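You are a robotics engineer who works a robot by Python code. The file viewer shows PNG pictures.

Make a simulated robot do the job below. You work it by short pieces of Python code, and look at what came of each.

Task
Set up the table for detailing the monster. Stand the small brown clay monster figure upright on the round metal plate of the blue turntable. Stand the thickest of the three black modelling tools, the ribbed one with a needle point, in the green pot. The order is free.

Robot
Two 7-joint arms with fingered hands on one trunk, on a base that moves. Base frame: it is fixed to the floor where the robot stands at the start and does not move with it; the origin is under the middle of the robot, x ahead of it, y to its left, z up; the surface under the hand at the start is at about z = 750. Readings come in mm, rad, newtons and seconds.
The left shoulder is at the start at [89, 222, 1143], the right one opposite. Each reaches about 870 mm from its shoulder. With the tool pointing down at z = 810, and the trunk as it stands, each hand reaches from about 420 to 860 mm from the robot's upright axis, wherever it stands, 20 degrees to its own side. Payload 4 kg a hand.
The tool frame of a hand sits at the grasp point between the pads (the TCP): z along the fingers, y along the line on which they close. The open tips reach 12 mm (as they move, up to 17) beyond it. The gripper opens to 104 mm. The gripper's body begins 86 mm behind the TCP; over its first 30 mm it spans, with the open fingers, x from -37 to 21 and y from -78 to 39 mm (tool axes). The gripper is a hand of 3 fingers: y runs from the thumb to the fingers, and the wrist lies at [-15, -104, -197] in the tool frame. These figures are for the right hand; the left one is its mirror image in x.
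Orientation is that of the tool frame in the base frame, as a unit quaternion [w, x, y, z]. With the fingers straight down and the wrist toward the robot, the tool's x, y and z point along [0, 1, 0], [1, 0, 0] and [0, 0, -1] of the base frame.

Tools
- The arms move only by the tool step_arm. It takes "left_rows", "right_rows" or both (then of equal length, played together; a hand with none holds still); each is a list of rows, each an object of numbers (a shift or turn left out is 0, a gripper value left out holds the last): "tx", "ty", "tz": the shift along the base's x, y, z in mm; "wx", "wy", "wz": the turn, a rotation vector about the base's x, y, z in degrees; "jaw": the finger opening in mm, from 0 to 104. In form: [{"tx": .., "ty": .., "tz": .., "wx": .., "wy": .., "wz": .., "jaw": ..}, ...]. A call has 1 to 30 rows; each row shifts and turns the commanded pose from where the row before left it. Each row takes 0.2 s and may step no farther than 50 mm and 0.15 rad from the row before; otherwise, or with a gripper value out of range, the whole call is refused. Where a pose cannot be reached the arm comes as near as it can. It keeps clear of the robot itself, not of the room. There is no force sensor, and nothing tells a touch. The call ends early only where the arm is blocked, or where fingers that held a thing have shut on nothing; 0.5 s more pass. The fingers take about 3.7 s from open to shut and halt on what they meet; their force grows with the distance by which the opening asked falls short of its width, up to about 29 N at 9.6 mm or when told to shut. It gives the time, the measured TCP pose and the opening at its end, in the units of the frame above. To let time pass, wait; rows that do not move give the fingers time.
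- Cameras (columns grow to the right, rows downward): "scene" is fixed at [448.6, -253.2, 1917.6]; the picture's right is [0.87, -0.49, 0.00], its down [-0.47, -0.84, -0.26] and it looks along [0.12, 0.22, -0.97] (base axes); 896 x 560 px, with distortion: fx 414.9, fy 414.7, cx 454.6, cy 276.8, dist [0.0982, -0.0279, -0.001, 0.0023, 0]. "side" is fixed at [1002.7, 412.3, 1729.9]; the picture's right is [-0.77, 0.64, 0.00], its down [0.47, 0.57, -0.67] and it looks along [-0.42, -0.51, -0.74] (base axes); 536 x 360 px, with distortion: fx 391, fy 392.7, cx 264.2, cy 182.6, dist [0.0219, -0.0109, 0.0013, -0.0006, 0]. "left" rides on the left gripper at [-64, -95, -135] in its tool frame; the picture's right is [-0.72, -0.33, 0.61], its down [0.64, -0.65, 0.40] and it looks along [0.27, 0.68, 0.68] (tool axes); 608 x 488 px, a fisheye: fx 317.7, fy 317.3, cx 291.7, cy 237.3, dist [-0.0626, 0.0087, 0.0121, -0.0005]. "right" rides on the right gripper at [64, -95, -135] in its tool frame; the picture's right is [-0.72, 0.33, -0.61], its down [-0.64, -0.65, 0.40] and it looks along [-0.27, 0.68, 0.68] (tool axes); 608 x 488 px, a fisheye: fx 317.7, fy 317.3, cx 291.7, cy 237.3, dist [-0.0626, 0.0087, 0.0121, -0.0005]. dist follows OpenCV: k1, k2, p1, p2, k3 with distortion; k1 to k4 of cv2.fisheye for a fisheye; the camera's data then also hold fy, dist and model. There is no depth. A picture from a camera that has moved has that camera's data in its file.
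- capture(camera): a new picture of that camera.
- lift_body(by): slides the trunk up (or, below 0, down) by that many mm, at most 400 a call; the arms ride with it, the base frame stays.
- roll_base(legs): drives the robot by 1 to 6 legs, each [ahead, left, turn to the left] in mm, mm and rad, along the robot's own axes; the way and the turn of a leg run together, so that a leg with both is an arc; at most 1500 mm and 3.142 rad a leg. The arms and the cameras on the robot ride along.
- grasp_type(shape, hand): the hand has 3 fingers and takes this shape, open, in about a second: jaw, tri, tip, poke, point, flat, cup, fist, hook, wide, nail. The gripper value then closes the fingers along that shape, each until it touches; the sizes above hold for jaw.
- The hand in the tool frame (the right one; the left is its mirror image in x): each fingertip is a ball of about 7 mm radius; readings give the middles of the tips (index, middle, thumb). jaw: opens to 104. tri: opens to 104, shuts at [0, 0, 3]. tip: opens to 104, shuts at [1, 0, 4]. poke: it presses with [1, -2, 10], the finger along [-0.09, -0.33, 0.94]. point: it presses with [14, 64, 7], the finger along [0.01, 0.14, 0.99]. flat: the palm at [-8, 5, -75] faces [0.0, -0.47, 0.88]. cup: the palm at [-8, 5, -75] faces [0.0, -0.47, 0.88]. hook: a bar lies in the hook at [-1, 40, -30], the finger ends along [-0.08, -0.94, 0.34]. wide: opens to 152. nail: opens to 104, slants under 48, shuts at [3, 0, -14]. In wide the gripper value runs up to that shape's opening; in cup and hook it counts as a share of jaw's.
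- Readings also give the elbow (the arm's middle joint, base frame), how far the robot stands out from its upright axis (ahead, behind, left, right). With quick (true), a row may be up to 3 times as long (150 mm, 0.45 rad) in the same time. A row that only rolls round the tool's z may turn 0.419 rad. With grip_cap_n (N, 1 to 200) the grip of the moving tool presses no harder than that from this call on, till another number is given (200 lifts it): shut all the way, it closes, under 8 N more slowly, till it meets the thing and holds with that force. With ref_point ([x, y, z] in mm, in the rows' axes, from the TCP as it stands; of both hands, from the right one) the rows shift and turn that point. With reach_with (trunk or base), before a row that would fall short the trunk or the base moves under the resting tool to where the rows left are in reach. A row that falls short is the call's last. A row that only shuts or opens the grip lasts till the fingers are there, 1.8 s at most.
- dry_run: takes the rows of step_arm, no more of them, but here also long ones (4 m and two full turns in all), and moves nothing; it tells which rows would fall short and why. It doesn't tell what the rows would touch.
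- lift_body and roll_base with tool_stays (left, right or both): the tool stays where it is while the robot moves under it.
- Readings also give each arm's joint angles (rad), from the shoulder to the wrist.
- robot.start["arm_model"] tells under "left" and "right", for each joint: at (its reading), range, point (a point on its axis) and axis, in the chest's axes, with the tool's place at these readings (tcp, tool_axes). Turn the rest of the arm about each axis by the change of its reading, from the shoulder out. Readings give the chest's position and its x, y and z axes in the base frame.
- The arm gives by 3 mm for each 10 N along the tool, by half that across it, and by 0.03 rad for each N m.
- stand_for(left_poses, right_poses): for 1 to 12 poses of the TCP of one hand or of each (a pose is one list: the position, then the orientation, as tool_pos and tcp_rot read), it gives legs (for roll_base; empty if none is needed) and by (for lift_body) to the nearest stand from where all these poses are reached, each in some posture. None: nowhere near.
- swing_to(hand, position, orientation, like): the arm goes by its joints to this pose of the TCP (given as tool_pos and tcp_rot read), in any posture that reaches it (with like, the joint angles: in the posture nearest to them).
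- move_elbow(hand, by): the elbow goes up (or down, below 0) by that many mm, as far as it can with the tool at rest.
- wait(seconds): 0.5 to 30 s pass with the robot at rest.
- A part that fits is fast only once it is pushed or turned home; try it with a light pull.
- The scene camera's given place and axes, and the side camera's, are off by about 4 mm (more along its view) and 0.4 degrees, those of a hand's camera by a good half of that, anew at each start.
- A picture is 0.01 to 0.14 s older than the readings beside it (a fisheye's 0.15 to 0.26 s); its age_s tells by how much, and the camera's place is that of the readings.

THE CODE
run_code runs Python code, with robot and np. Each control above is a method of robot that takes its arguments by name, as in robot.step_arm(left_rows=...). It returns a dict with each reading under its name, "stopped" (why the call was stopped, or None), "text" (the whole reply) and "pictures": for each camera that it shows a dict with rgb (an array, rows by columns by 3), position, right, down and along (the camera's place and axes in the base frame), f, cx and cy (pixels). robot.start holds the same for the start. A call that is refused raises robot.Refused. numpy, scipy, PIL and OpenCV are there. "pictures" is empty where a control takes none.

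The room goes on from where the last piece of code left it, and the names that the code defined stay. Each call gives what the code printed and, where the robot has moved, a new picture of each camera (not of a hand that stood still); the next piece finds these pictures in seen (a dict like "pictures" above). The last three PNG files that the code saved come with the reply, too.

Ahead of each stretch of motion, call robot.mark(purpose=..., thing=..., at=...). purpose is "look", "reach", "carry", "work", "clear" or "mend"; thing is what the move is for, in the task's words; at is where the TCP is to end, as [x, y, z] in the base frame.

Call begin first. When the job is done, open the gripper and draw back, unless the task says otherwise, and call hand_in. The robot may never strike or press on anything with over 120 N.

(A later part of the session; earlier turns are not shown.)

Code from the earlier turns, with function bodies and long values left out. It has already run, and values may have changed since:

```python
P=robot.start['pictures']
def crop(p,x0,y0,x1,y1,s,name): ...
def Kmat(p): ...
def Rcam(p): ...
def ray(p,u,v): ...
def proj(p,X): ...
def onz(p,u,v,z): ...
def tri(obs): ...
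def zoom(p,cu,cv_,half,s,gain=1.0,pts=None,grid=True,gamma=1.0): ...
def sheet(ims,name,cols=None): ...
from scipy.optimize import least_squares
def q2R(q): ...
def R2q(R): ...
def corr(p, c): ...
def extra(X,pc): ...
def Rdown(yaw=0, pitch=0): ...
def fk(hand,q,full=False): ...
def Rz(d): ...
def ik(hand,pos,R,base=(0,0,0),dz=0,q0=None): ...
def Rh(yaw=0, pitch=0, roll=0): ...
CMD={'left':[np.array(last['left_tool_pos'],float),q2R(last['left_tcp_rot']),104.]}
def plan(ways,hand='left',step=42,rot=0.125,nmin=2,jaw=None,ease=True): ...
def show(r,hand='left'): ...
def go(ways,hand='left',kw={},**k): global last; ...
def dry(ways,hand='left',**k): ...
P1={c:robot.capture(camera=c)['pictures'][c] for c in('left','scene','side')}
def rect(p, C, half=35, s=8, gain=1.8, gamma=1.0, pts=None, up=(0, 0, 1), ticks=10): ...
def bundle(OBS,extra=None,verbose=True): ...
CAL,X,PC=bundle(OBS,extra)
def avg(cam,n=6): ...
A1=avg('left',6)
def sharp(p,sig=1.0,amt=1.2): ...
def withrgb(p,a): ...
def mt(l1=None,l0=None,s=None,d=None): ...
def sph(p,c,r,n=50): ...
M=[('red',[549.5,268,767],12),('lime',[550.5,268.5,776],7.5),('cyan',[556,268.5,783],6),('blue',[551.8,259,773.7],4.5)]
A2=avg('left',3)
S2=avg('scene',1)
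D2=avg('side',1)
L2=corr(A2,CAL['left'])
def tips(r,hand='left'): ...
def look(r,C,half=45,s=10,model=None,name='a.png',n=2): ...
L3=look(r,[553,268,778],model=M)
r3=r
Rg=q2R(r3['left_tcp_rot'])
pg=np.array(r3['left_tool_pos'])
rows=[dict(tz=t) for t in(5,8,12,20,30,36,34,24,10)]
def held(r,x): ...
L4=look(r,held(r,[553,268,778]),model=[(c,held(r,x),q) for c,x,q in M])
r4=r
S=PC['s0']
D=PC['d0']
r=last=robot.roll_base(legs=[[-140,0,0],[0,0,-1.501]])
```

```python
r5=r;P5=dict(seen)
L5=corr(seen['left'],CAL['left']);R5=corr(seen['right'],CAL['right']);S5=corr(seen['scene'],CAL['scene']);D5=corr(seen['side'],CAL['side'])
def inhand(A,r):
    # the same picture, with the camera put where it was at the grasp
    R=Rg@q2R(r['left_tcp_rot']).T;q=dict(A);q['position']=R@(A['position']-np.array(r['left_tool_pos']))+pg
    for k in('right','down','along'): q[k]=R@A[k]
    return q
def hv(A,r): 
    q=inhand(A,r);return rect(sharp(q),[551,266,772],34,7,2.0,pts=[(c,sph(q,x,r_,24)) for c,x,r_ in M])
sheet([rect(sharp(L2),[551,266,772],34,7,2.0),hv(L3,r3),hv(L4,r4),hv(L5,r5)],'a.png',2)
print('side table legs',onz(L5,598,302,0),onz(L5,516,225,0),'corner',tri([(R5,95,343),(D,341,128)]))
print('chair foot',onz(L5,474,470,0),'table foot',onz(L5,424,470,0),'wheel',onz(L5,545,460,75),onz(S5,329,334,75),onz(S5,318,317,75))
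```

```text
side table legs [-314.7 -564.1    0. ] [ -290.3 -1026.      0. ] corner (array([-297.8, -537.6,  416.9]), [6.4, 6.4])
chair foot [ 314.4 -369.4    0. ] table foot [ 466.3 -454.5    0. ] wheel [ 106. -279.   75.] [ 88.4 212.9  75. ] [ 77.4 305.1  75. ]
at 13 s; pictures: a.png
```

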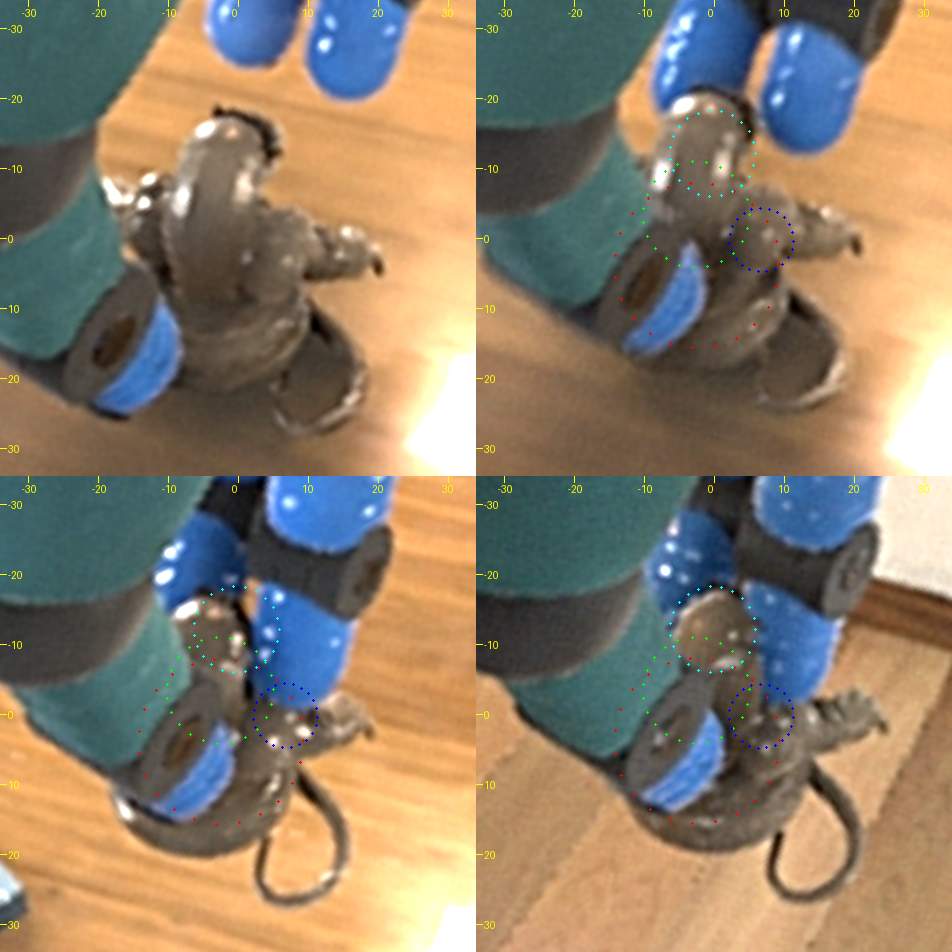

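```python
r=last=robot.roll_base(legs=[[232,150,0]])
CMD['left'][0]=np.array(r['left_tool_pos'],float);CMD['left'][1]=q2R(r['left_tcp_rot'])
show(r);r6=r
L6=corr(avg('left',1),CAL['left'])
sheet([hv(L5,r5),hv(L6,r6)],'a.png')
W=[([700,-640,965],Rh(-48,10)),([930,-420,935],Rh(-15,10)),([998,-306,880],Rh(-3,10))]
d=dry(W)
```

```text
stopped None t 15.5 pos [326.7, -756.8, 961.6] cmd [ 326.7 -756.8  961.6] rot err [0.0, 0.0, 0.0] gap 3.4
 tips [[-6.8, 4.9, 4.2], [10.6, 7.1, 3.9], [0.8, -16.5, 3.2]] q [0.501, 1.255, -0.349, 2.217, 0.843, -1.271, 0.864] elbow [546.7, -387.1, 1059.1] base [21.3, -219.7, -1.51] chest [23.8, -225.4, 1131.0]
21 rows every row is in reach
left fingertips at the last pose, as now bent (base frame): [[1003.0, -313.0, 877.0], [1006.0, -295.0, 877.0], [983.0, -304.0, 874.0]]
at 15 s; pictures: scene, right, left, side, a.png
```

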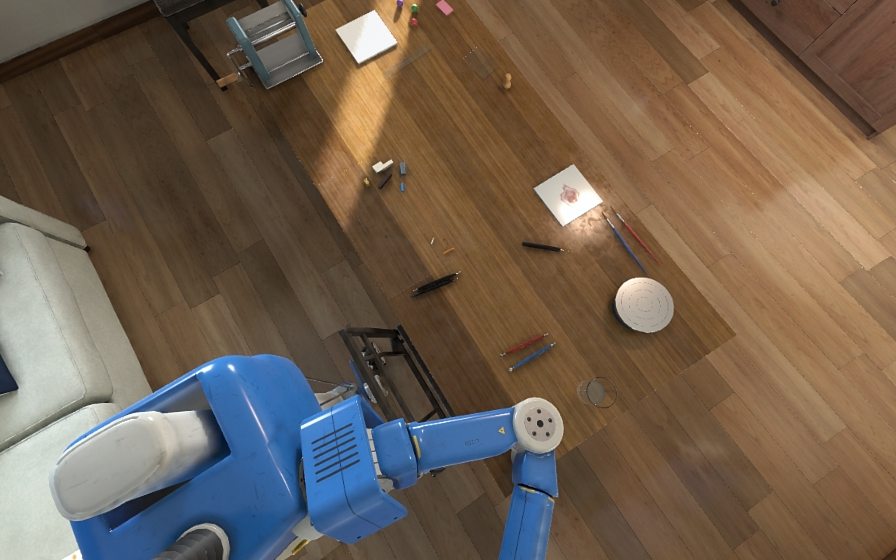

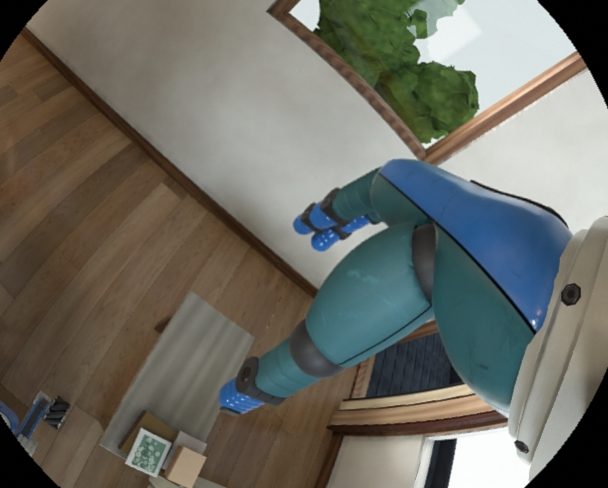

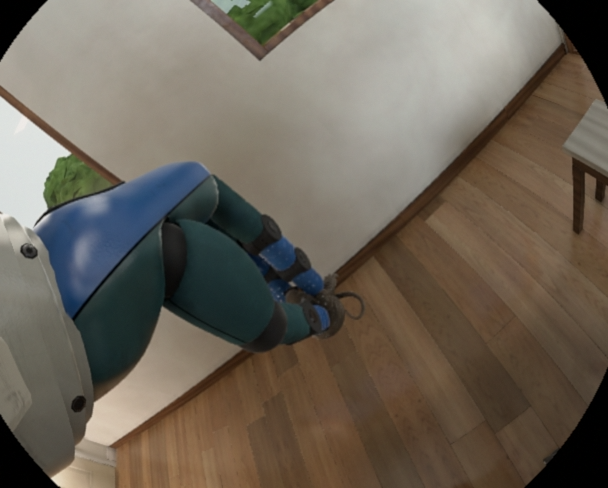

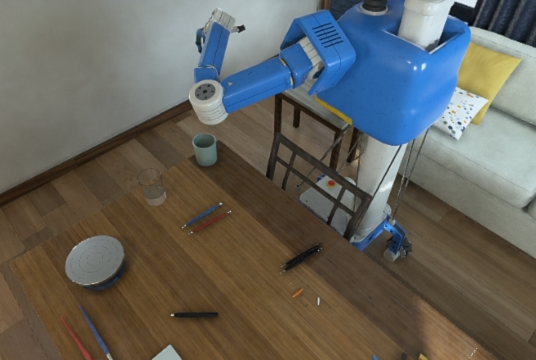

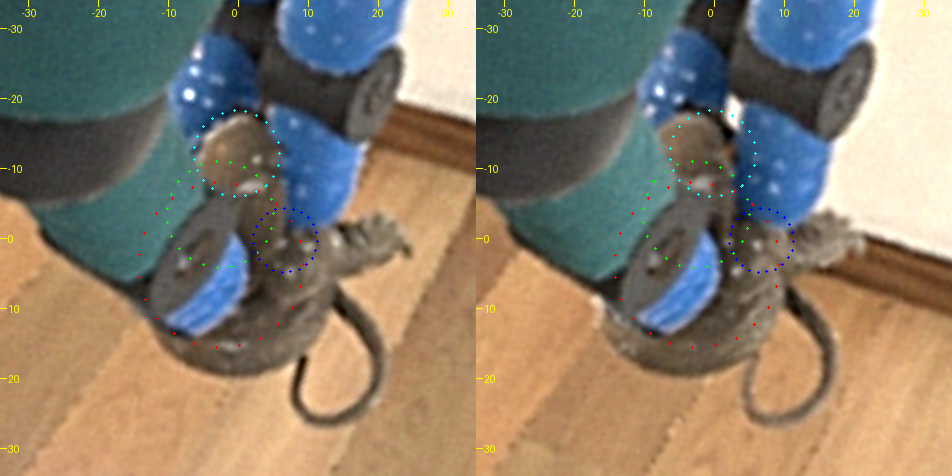

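```python
robot.mark(purpose='carry',thing='small brown clay monster figure',at=[1002,-305,838])
W=[([690,-600,962],Rh(-46,10)),([925,-395,930],Rh(-14,10)),([1002,-305,865],Rh(-3,10))]
d=dry(W+[([1002,-305,832],None)])
if 'every row is in reach' in d['text']:
    r=r7=go(W,step=38)
    A7=avg('left',3);L7=corr(A7,CAL['left'])
    t=np.linspace(0,2*np.pi,90)[:,None]
    def circ(c,rad): return np.array(c)+rad*np.c_[np.cos(t),np.sin(t),0*t]
    sheet([hv(L7,r7),rect(L7,X['plate'],100,4,1.2,pts=[('red',circ(X['plate'],75)),('red',X['plate'])])],'a.png')
```

```text
24 rows every row is in reach
left fingertips at the last pose, as now bent (base frame): [[1007.0, -311.0, 829.0], [1010.0, -294.0, 829.0], [987.0, -302.0, 826.0]]
stopped None t 21.0 pos [1002.4, -303.9, 865.0] cmd [1002. -305.  865.] rot err [0.2, 0.01, -0.24] gap 3.4
 tips [[-7.0, 4.1, 4.1], [10.6, 7.1, 3.9], [-0.3, -14.9, 3.2]] q [-0.417, 1.227, 0.787, 0.724, 0.81, -0.81, 0.401] elbow [554.6, -199.4, 1050.9] base [21.1, -219.6, -1.51] chest [25.1, -224.8, 1131.3]
at 21 s; pictures: scene, left, side, a.png
```

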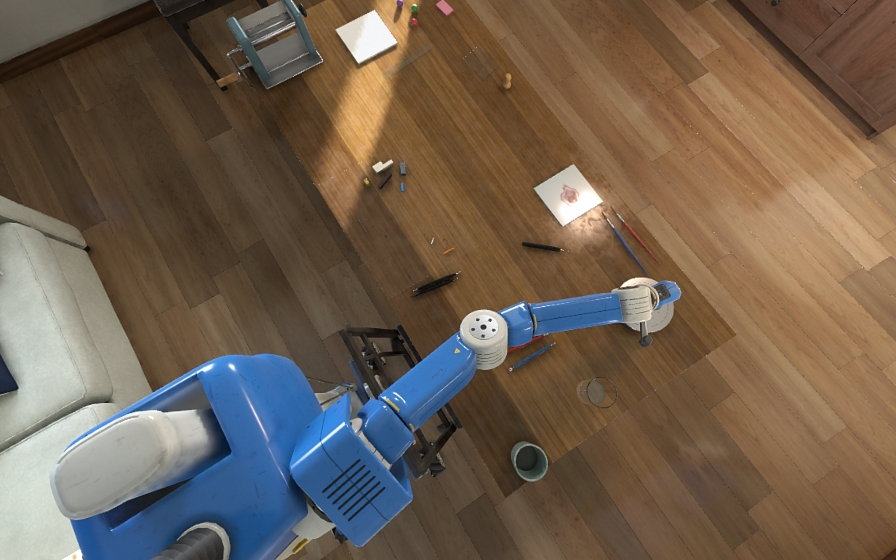

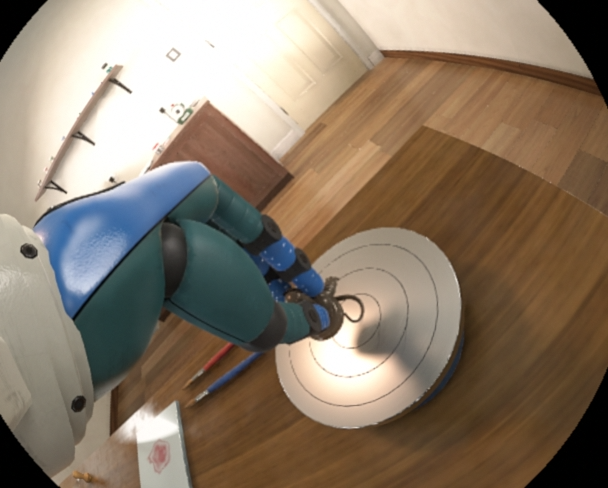

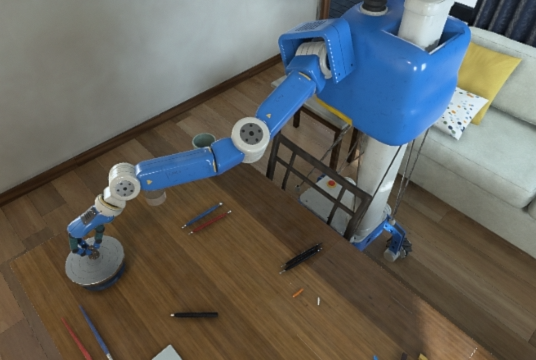

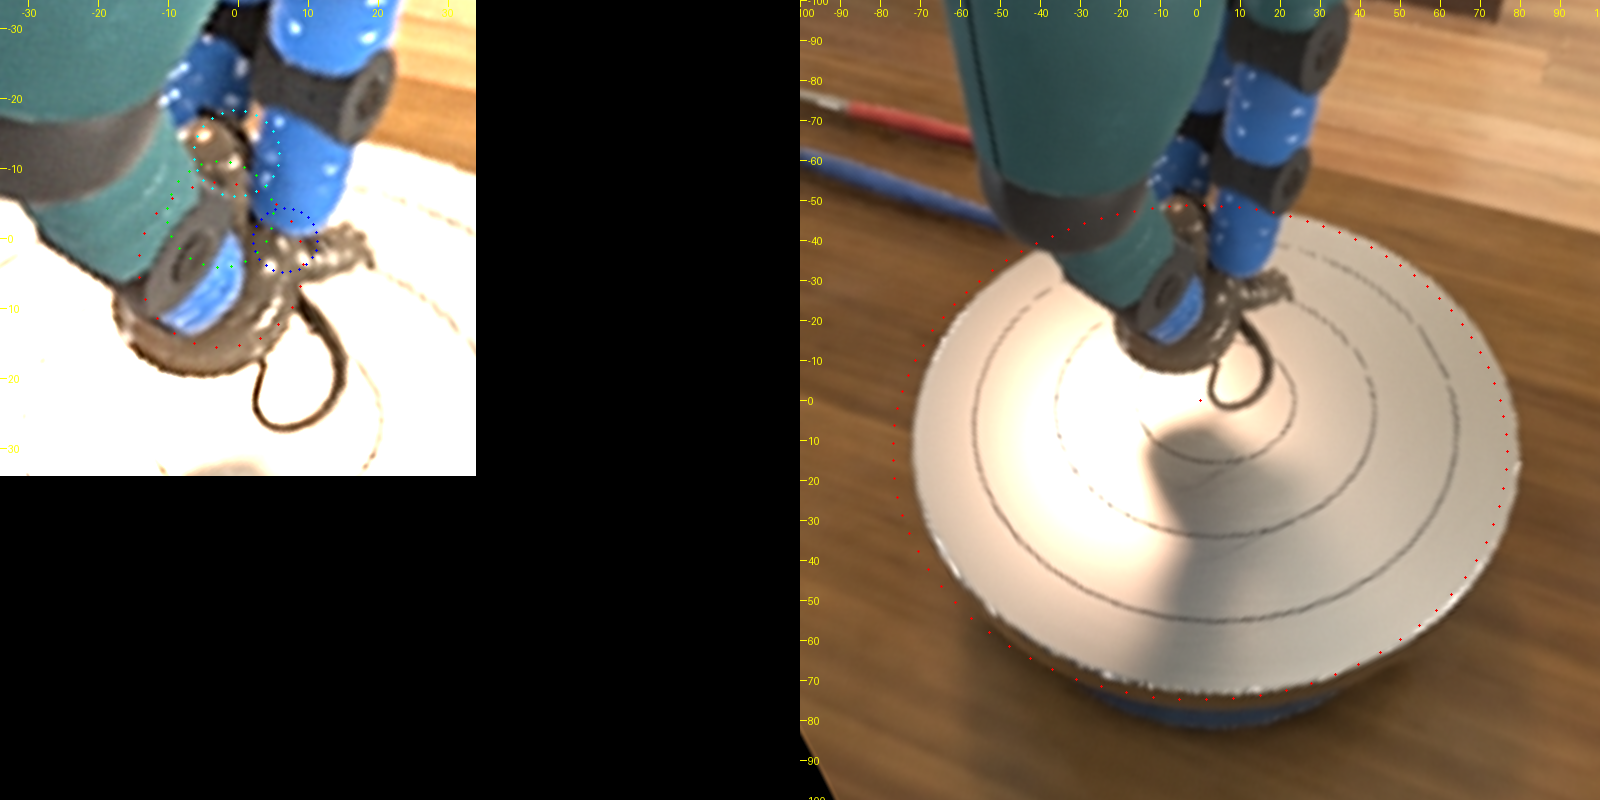

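```python
from scipy.ndimage import map_coordinates
def edgepts(p,c,rad,angs,w=8,ch=2,sign=-1):
    out=[]
    for a in np.radians(angs):
        rr=np.arange(rad-w,rad+w,.1);Q=np.array(c)+rr[:,None]*[np.cos(a),np.sin(a),0];uv=proj(p,Q)
        v=map_coordinates(p['rgb'][...,ch].astype(float),[uv[:,1],uv[:,0]],order=1)
        hi,lo=np.median(v[:20]),np.median(v[-20:])
        if hi-lo<25: continue
        k=np.where(v>(hi+lo)/2)[0][-1];out.append(uv[k])
    return np.array(out)
def fitc(p,uv,z=None,rad=None,c0=None):
    rs=[ray(p,*q) for q in uv];o=rs[0][0];d=np.array([q[1] for q in rs])
    def res(x):
        zz=x[2] if z is None else z;R_=x[2] if rad is None else rad
        Q=o+d*((zz-o[2])/d[:,2])[:,None];return np.hypot(Q[:,0]-x[0],Q[:,1]-x[1])-R_
    s=least_squares(res,[c0[0],c0[1],c0[2] if z is None else 60],loss='soft_l1',f_scale=.5);return np.round(s.x,2).tolist(),round(float(np.std(s.fun)),2),len(uv)
for k in('s0','d0','l0','r0'):
    print(k,fitc(PC[k],edgepts(PC[k],X['plate'],75,range(0,360,6),10),z=X['plate'][2],c0=X['plate']))
c=X['plate']+[2,-4,0]
uv=edgepts(L7,c,75,list(range(-270,-20,5)))
for rad in(74.5,75,75.5): print(rad,fitc(L7,uv,rad=rad,c0=c))
D7=corr(seen['side'],CAL['side'])
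rect(sharp(D7),[1000,-305,845],60,7,1.5,pts=[('yellow',tips(r7)),('red',X['plate'])]).save('a.png')
```

```text
s0 ([1002.55, -304.92, 74.51], 0.41, 60)
d0 ([1002.16, -305.43, 75.18], 0.74, 60)
l0 ([1003.6, -304.85, 75.19], 0.82, 60)
r0 ([1005.09, -304.32, 75.17], 0.58, 60)
74.5 ([1004.36, -307.24, 810.93], 0.31, 50)
75 ([1005.19, -306.88, 809.78], 0.31, 50)
75.5 ([1006.02, -306.52, 808.64], 0.31, 50)
at 21 s; pictures: a.png
```

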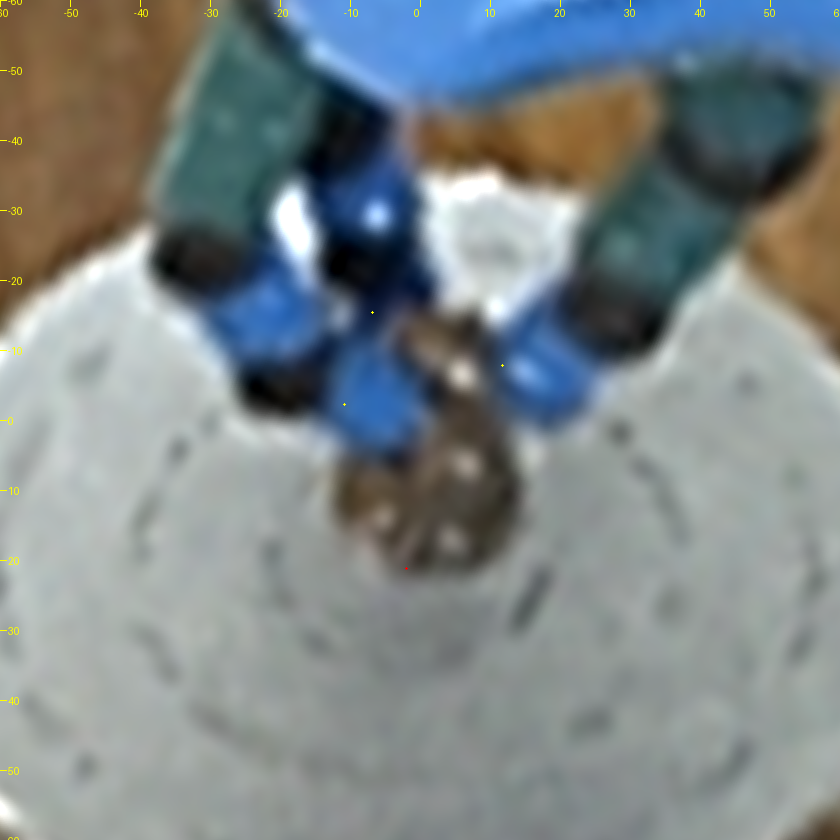

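```python
robot.mark(purpose='carry',thing='small brown clay monster figure',at=[1006,-307.5,835.5])
rows=[dict(tx=1.5,ty=-1,tz=-8),dict(tx=1.5,ty=-1,tz=-9),dict(tx=1,ty=-.5,tz=-6.5),dict(tz=-4),dict(tz=-2)]
r=r8=last=robot.step_arm(left_rows=rows);CMD['left'][0]=CMD['left'][0]+[4,-2.5,-29.5];show(r)
L8=corr(avg('left',3),CAL['left'])
def hv(A,r,g=1.3): 
    q=inhand(A,r);return rect(sharp(q),[551,266,772],34,8,g,pts=[(c,sph(q,x,r_,24)) for c,x,r_ in M])
sheet([hv(L7,r7),hv(L8,r8)],'a.png')
c=np.array([1005,-307,810.]);uv=edgepts(L8,c,75,list(range(-220,10,5)))
for rad in(74.5,75): print(rad,fitc(L8,uv,rad=rad,c0=c))
```

```text
stopped None t 22.3 pos [1007.0, -307.4, 841.2] cmd [1006.  -307.5  835.5] rot err [0.11, -0.06, -0.16] gap 3.5
 tips [[-7.0, 4.1, 4.1], [10.6, 7.1, 3.9], [-0.3, -14.9, 3.2]] q [-0.311, 1.222, 0.73, 0.609, 0.799, -0.738, 0.346] elbow [557.2, -220.2, 1045.2] base [21.1, -219.6, -1.51] chest [24.0, -224.2, 1131.5]
74.5 ([1005.63, -309.24, 810.18], 0.26, 44)
75 ([1006.45, -308.86, 809.2], 0.26, 44)
at 22 s; pictures: scene, left, side, a.png
```

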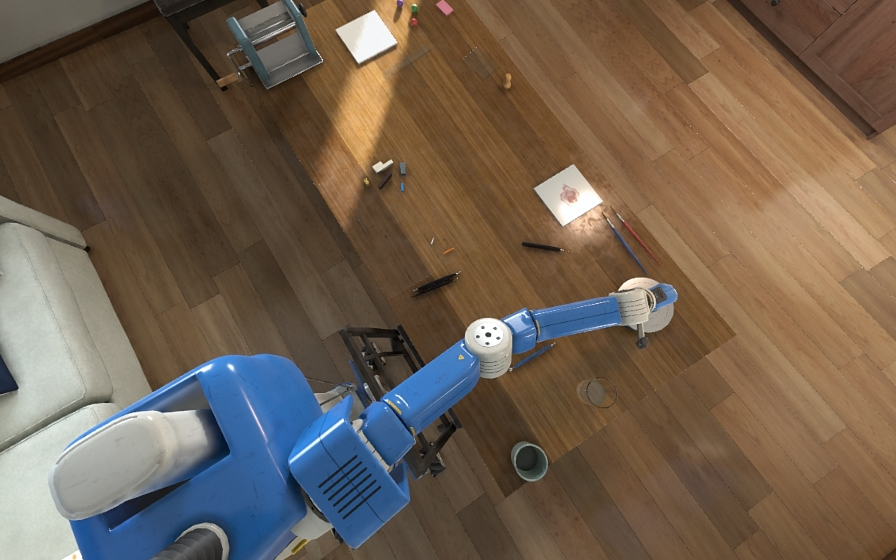

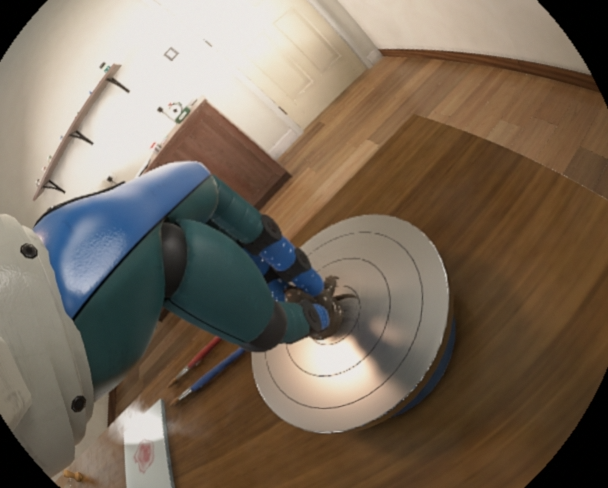

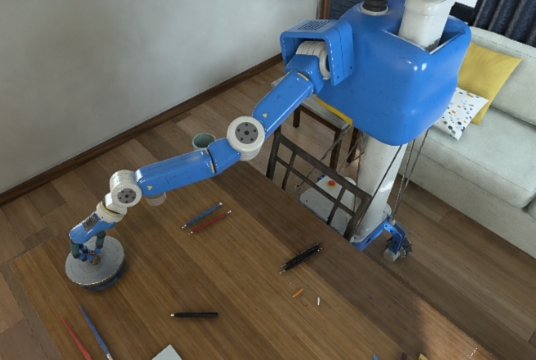

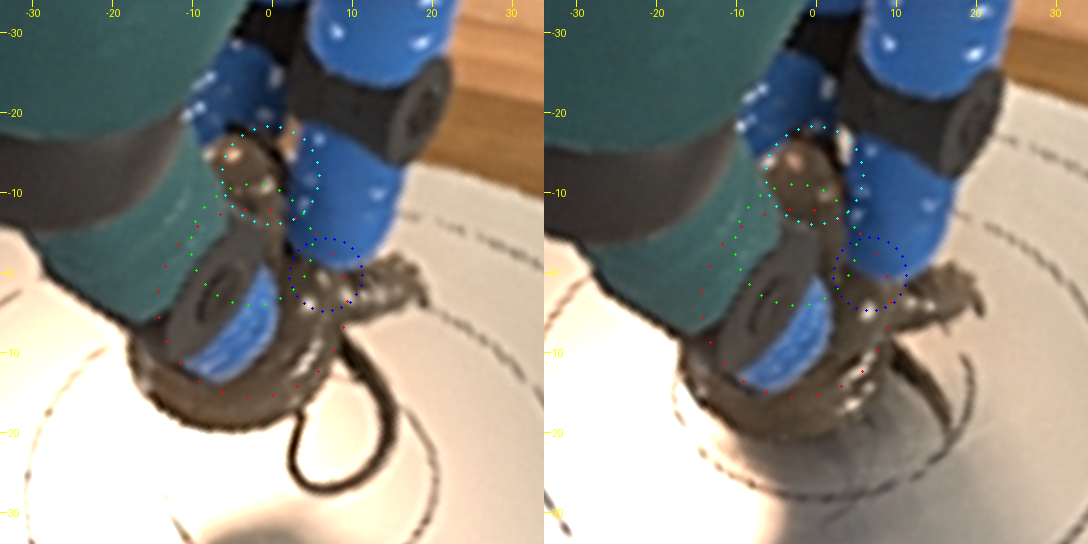

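```python
rc=robot.capture(camera='left');print(rc.keys());print(rc['text'])
def tcp_from_cam(A,Aref=P1['left'],rref=None):
    Rt=np.array([[-0.72,-0.33,0.61],[0.64,-0.65,0.40],[0.27,0.68,0.68]]).T
    R0=q2R(robot.start['left_tcp_rot']);Rt=R0.T@Rcam(P['left']);pt=R0.T@(P['left']['position']-np.array(robot.start['left_tool_pos']))
    R=Rcam(A)@Rt.T;return A['position']-R@pt,R
for A in(P1['left'],A2,A7,rc['pictures']['left'],seen['left']): print(tcp_from_cam(A)[0])
print(tcp_from_cam(corr(L3,-CAL['left']))[0],tcp_from_cam(corr(L8,-CAL['left']))[0])
D8=corr(seen['side'],CAL['side'])
sheet([rect(sharp(D8),[1000,-305,825],45,6,1.5),rect(sharp(L8),[1003,-307,818],34,8,1.5)],'a.png')
```

```text
dict_keys(['stopped', 'text', 'taken', 'pictures'])
taken
[547.8 267.2 864.3]
[549.3 267.5 785. ]
[1000.9 -304.4  864.2]
[1004.7 -309.3  839.5]
[1004.7 -309.3  839.5]
[550.4 266.9 783.2] [1004.7 -309.3  839.5]
at 22 s; pictures: a.png
```

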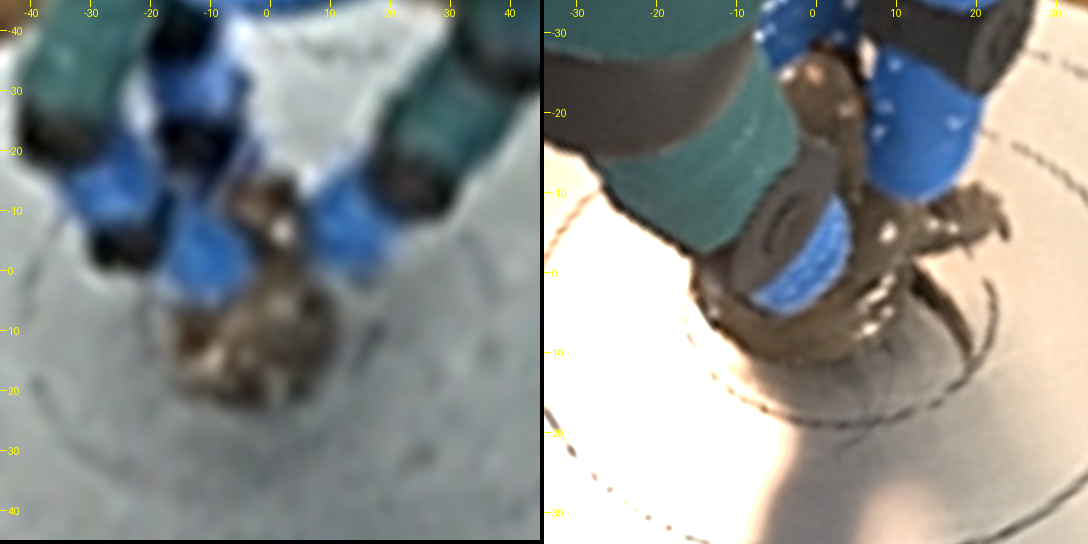

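```python
robot.mark(purpose='clear',thing='small brown clay monster figure',at=[1006,-307.5,900])
r=r9=last=robot.step_arm(left_rows=[dict(tz=2.5,jaw=46),dict(jaw=46),dict(jaw=46),dict(jaw=46),dict(jaw=46)]);CMD['left'][0]=CMD['left'][0]+[0,0,2.5];show(r)
L9=corr(avg('left',3),CAL['left']);D9=corr(avg('side',2),CAL['side'])
sheet([rect(sharp(D9),[1000,-305,825],45,6,1.5),rect(sharp(L9),[1003,-307,825],34,8,1.5)],'a.png')
```

```text
stopped None t 23.4 pos [1007.0, -307.4, 837.5] cmd [1006.  -307.5  838. ] rot err [0.28, 0.1, -0.15] gap 43.6
 tips [[-5.2, 29.9, 4.6], [11.3, 30.3, 4.0], [0.3, -31.0, 2.6]] q [-0.323, 1.218, 0.733, 0.623, 0.798, -0.747, 0.356] elbow [554.6, -218.1, 1039.9] base [21.2, -219.6, -1.51] chest [26.4, -224.6, 1131.7]
at 23 s; pictures: scene, left, side, a.png
```

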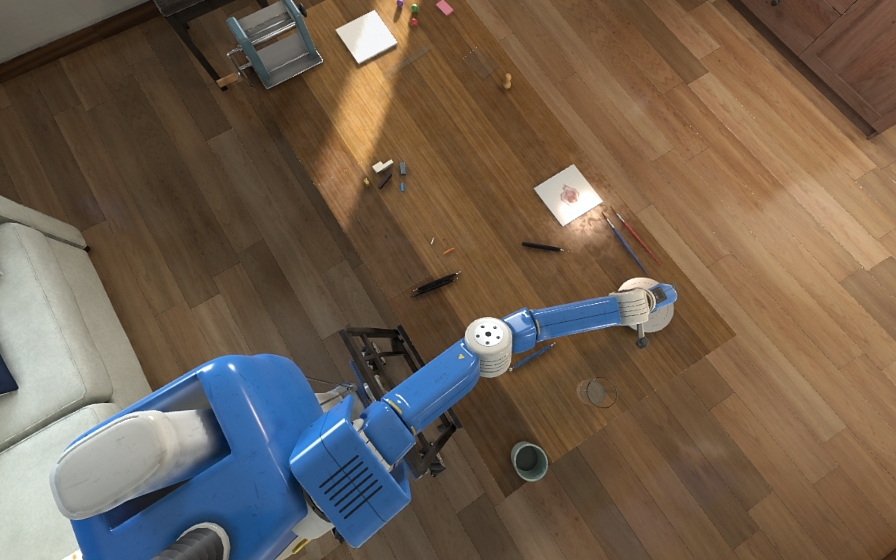

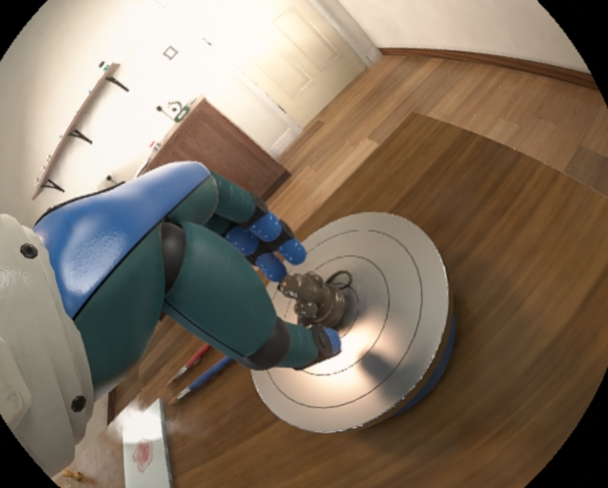

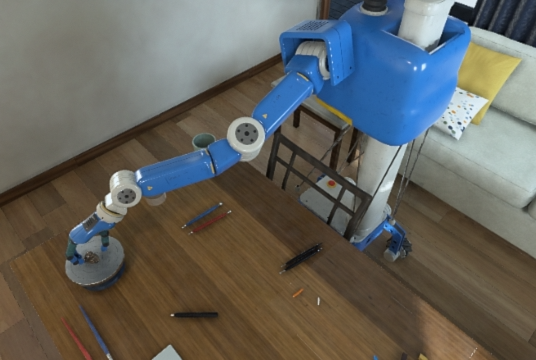

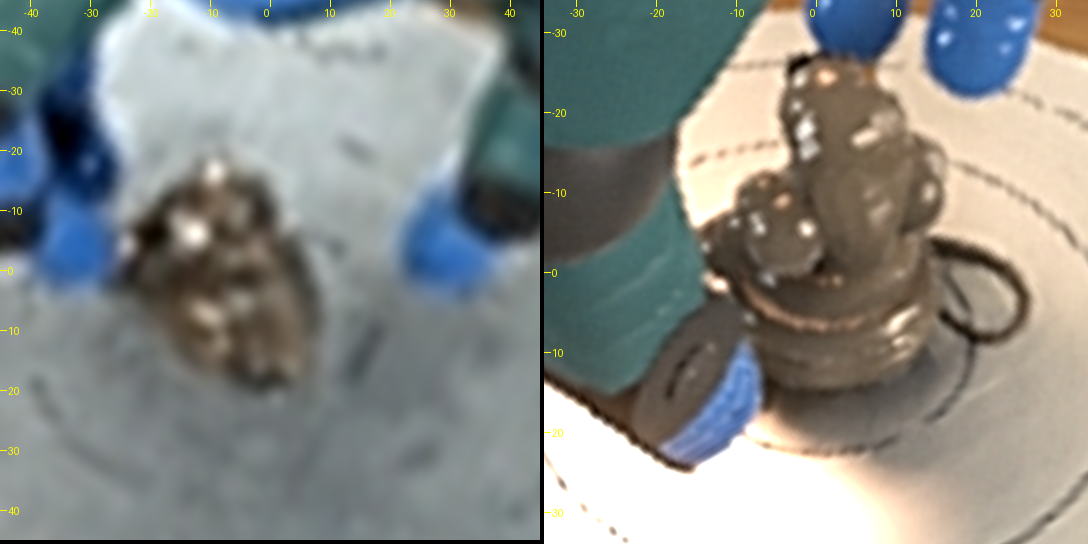

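```python
L9b=corr(avg('left',2),CAL['left'])
robot.mark(purpose='clear',thing='small brown clay monster figure',at=[1002,-306,900])
r=r10=go([([1006,-307.5,872],None),([1002,-306,900],None)],step=22)
L10=corr(avg('left',2),CAL['left']);D10=corr(avg('side',2),CAL['side'])
robot.mark(purpose='reach',thing='thick ribbed black modelling tool with a needle point',at=[898,-48,756])
r=last=robot.grasp_type(shape='nail',hand='left');show(r)
sheet([rect(sharp(L9b),[1005,-307,825],34,7,1.5),rect(sharp(L10),[1005,-307,825],34,7,1.5),rect(sharp(D10),[1005,-305,825],34,7,1.5)],'a.png')
```

```text
stopped None t 24.6 pos [1003.2, -306.9, 900.3] cmd [1002. -306.  900.] rot err [0.28, 0.1, -0.15] gap 44.0
 tips [[-5.2, 29.9, 4.6], [11.3, 30.3, 4.0], [0.3, -31.0, 2.6]] q [-0.464, 1.264, 0.843, 0.768, 0.822, -0.876, 0.41] elbow [556.3, -193.1, 1063.5] base [21.1, -219.6, -1.51] chest [26.3, -224.6, 1131.7]
stopped None t 25.5 pos [1003.3, -306.8, 900.2] cmd [1002. -306.  900.] rot err [0.28, 0.1, -0.15] gap 97.8
 tips [[0.0, 58.9, 3.0], [8.9, -2.8, -43.6], [-0.3, -58.8, 2.7]] q [-0.464, 1.264, 0.843, 0.768, 0.822, -0.876, 0.41] elbow [556.3, -193.1, 1063.5] base [21.2, -219.6, -1.51] chest [26.4, -224.5, 1131.7]
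at 26 s; pictures: scene, left, side, a.png
```

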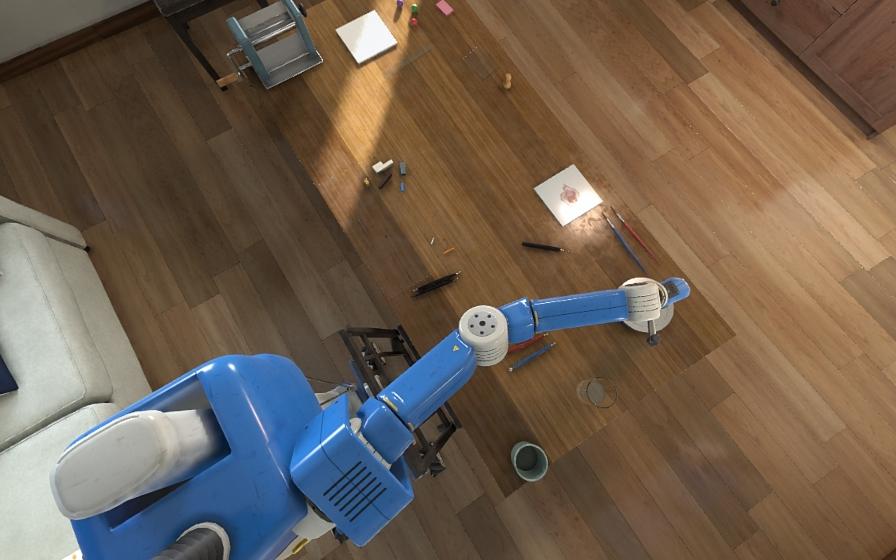

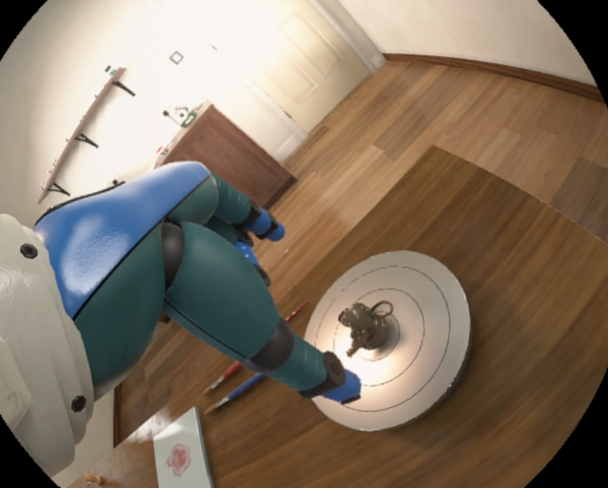

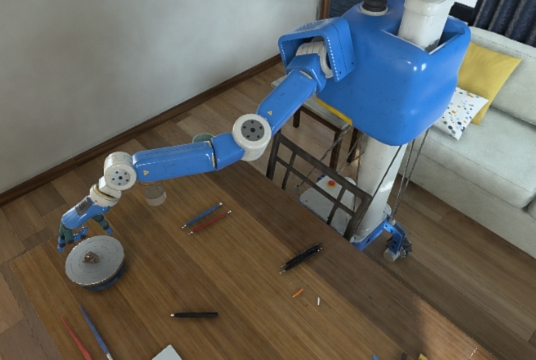

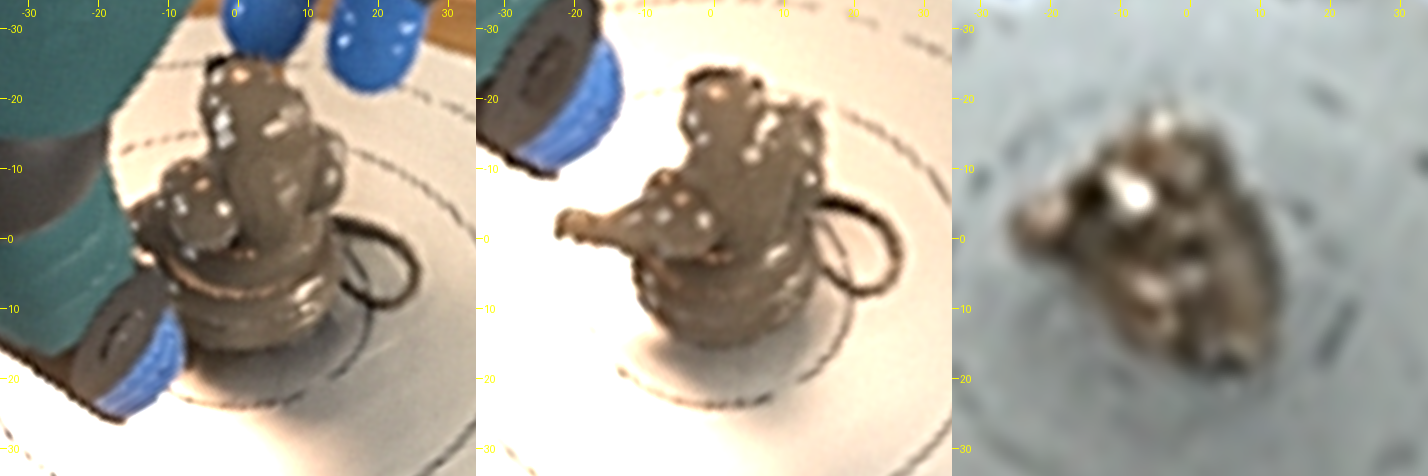

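```python
L11=corr(seen['left'],CAL['left'])
robot.mark(purpose='reach',thing='thick ribbed black modelling tool with a needle point',at=[899,-50,756])
W=[([962,-200,888],Rh(20,6)),([899,-50,795],Rh(51,0))]
d=dry(W+[([899,-50,750],None)])
if 'every row is in reach' in d['text']:
    r=r12=go(W,step=28,jaw=24,kw=dict(grip_cap_n=8))
    A12=avg('left',3);L12=corr(A12,CAL['left']);S12=corr(avg('scene',2),CAL['scene']);D12=corr(avg('side',2),CAL['side'])
    rect(sharp(L12),[885,-38,775],85,6,1.8,pts=[('red',X['butt']),('red',X['neck'])]+[('yellow',sph(L12,t_,7)) for t_ in tips(r)]).save('a.png')
    LM=np.array([[558.3,289.5,769.3],[564,251.7,769.1],[562.2,267.8,786],[552.7,269.7,785]])-[548.5,268.5,757]
    def mp(c): return [('red',LM@Rz(45).T+c),('lime',circ(c,13.5)[::3])]
    sheet([rect(sharp(p),c+[0,0,14],34,7,1.3,pts=mp(c)) for p,c in((L11,np.array([1007,-308,810.])),(S12,np.array([1004,-304,811.4])),(D12,np.array([1004,-304,811.4])))],'b.png')
```

```text
11 rows every row is in reach
left fingertips at the last pose, as now bent (base frame): [[936.0, -4.0, 747.0], [890.0, -46.0, 795.0], [862.0, -95.0, 748.0]]
stopped None t 28.5 pos [898.4, -49.1, 794.2] cmd [899. -50. 795.] rot err [-0.04, -0.11, 0.1] gap 23.3
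 tips [[-1.9, 18.0, -13.1], [8.8, -4.0, -47.0], [-1.7, -19.7, -15.7]] q [-0.778, 0.972, 0.997, 0.881, 0.576, -1.204, 1.197] elbow [499.6, -92.5, 1032.8] base [21.1, -219.6, -1.51] chest [26.3, -223.7, 1130.3]
at 29 s; pictures: scene, left, side, a.png, b.png
```

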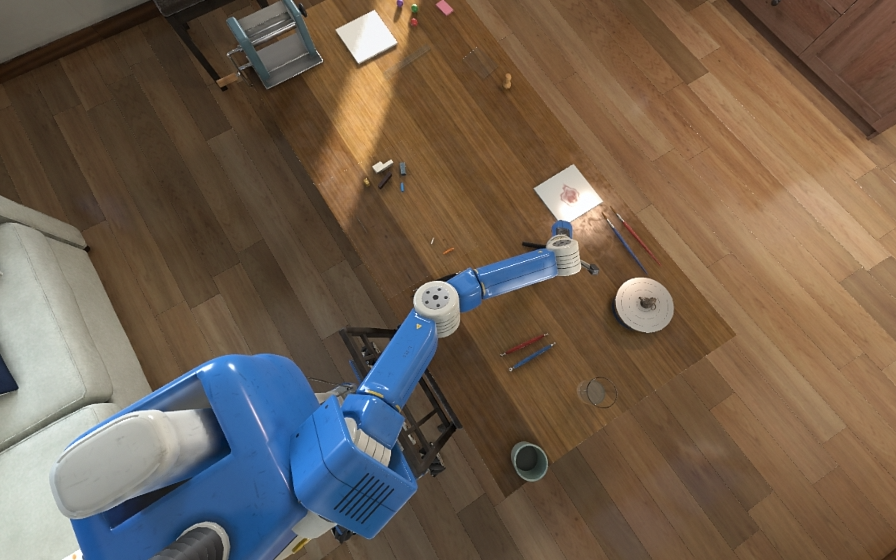

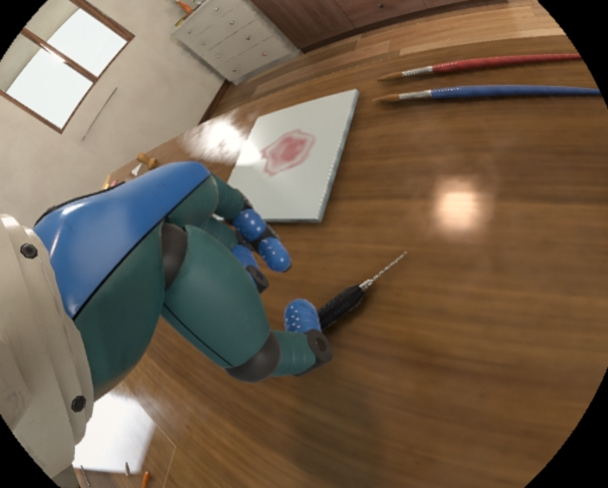

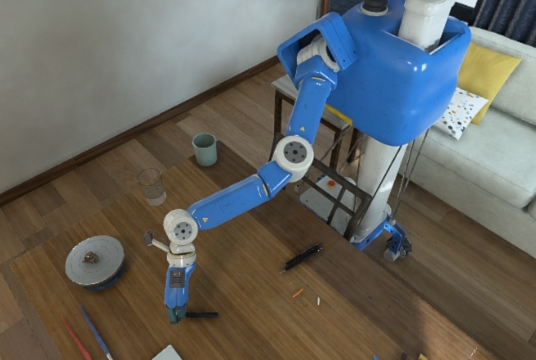

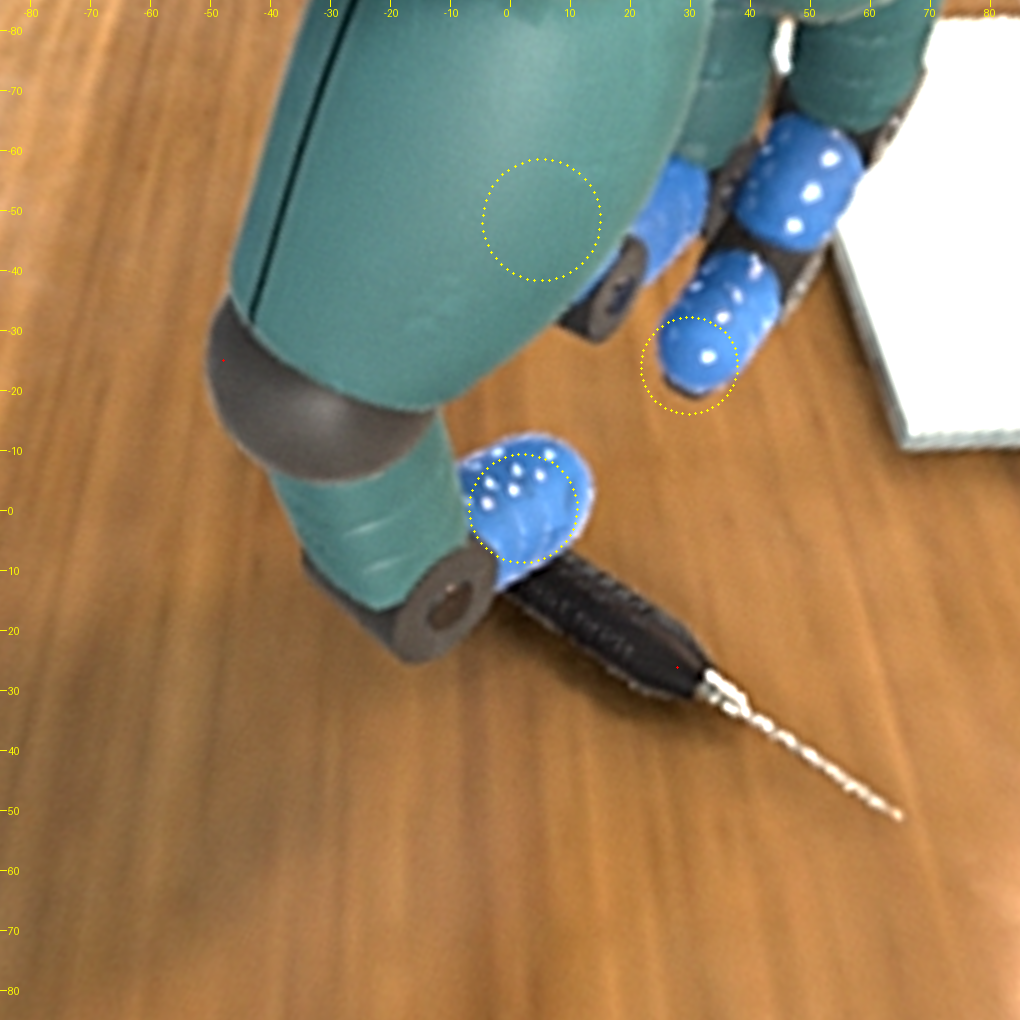

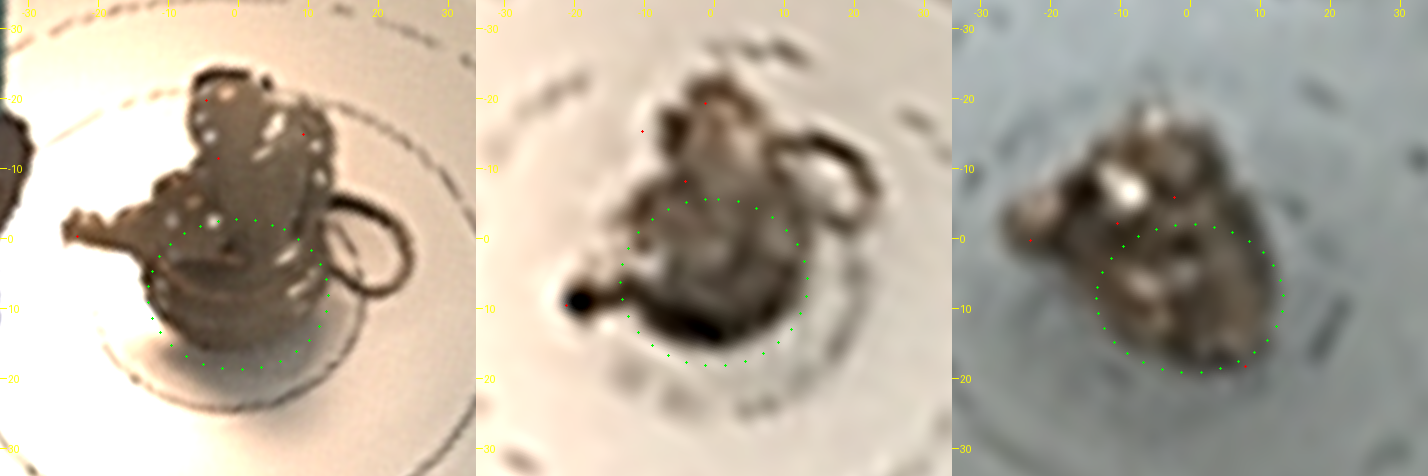

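```python
Ca=[551,266,772];Cb=[1008,-307,826]
V=[(withrgb(PC['l1'],A1),Ca,2.2),(L2,Ca,2.2),(L3,Ca,2.2),(L9b,Cb,1.6),(L11,Cb,1.5),(S12,[1006,-304,827],1.2)]
ims=[rect(sharp(p),c,32,8,g) for p,c,g in V];sheet(ims,'a.png',3)
```

```text
at 29 s; pictures: a.png
```

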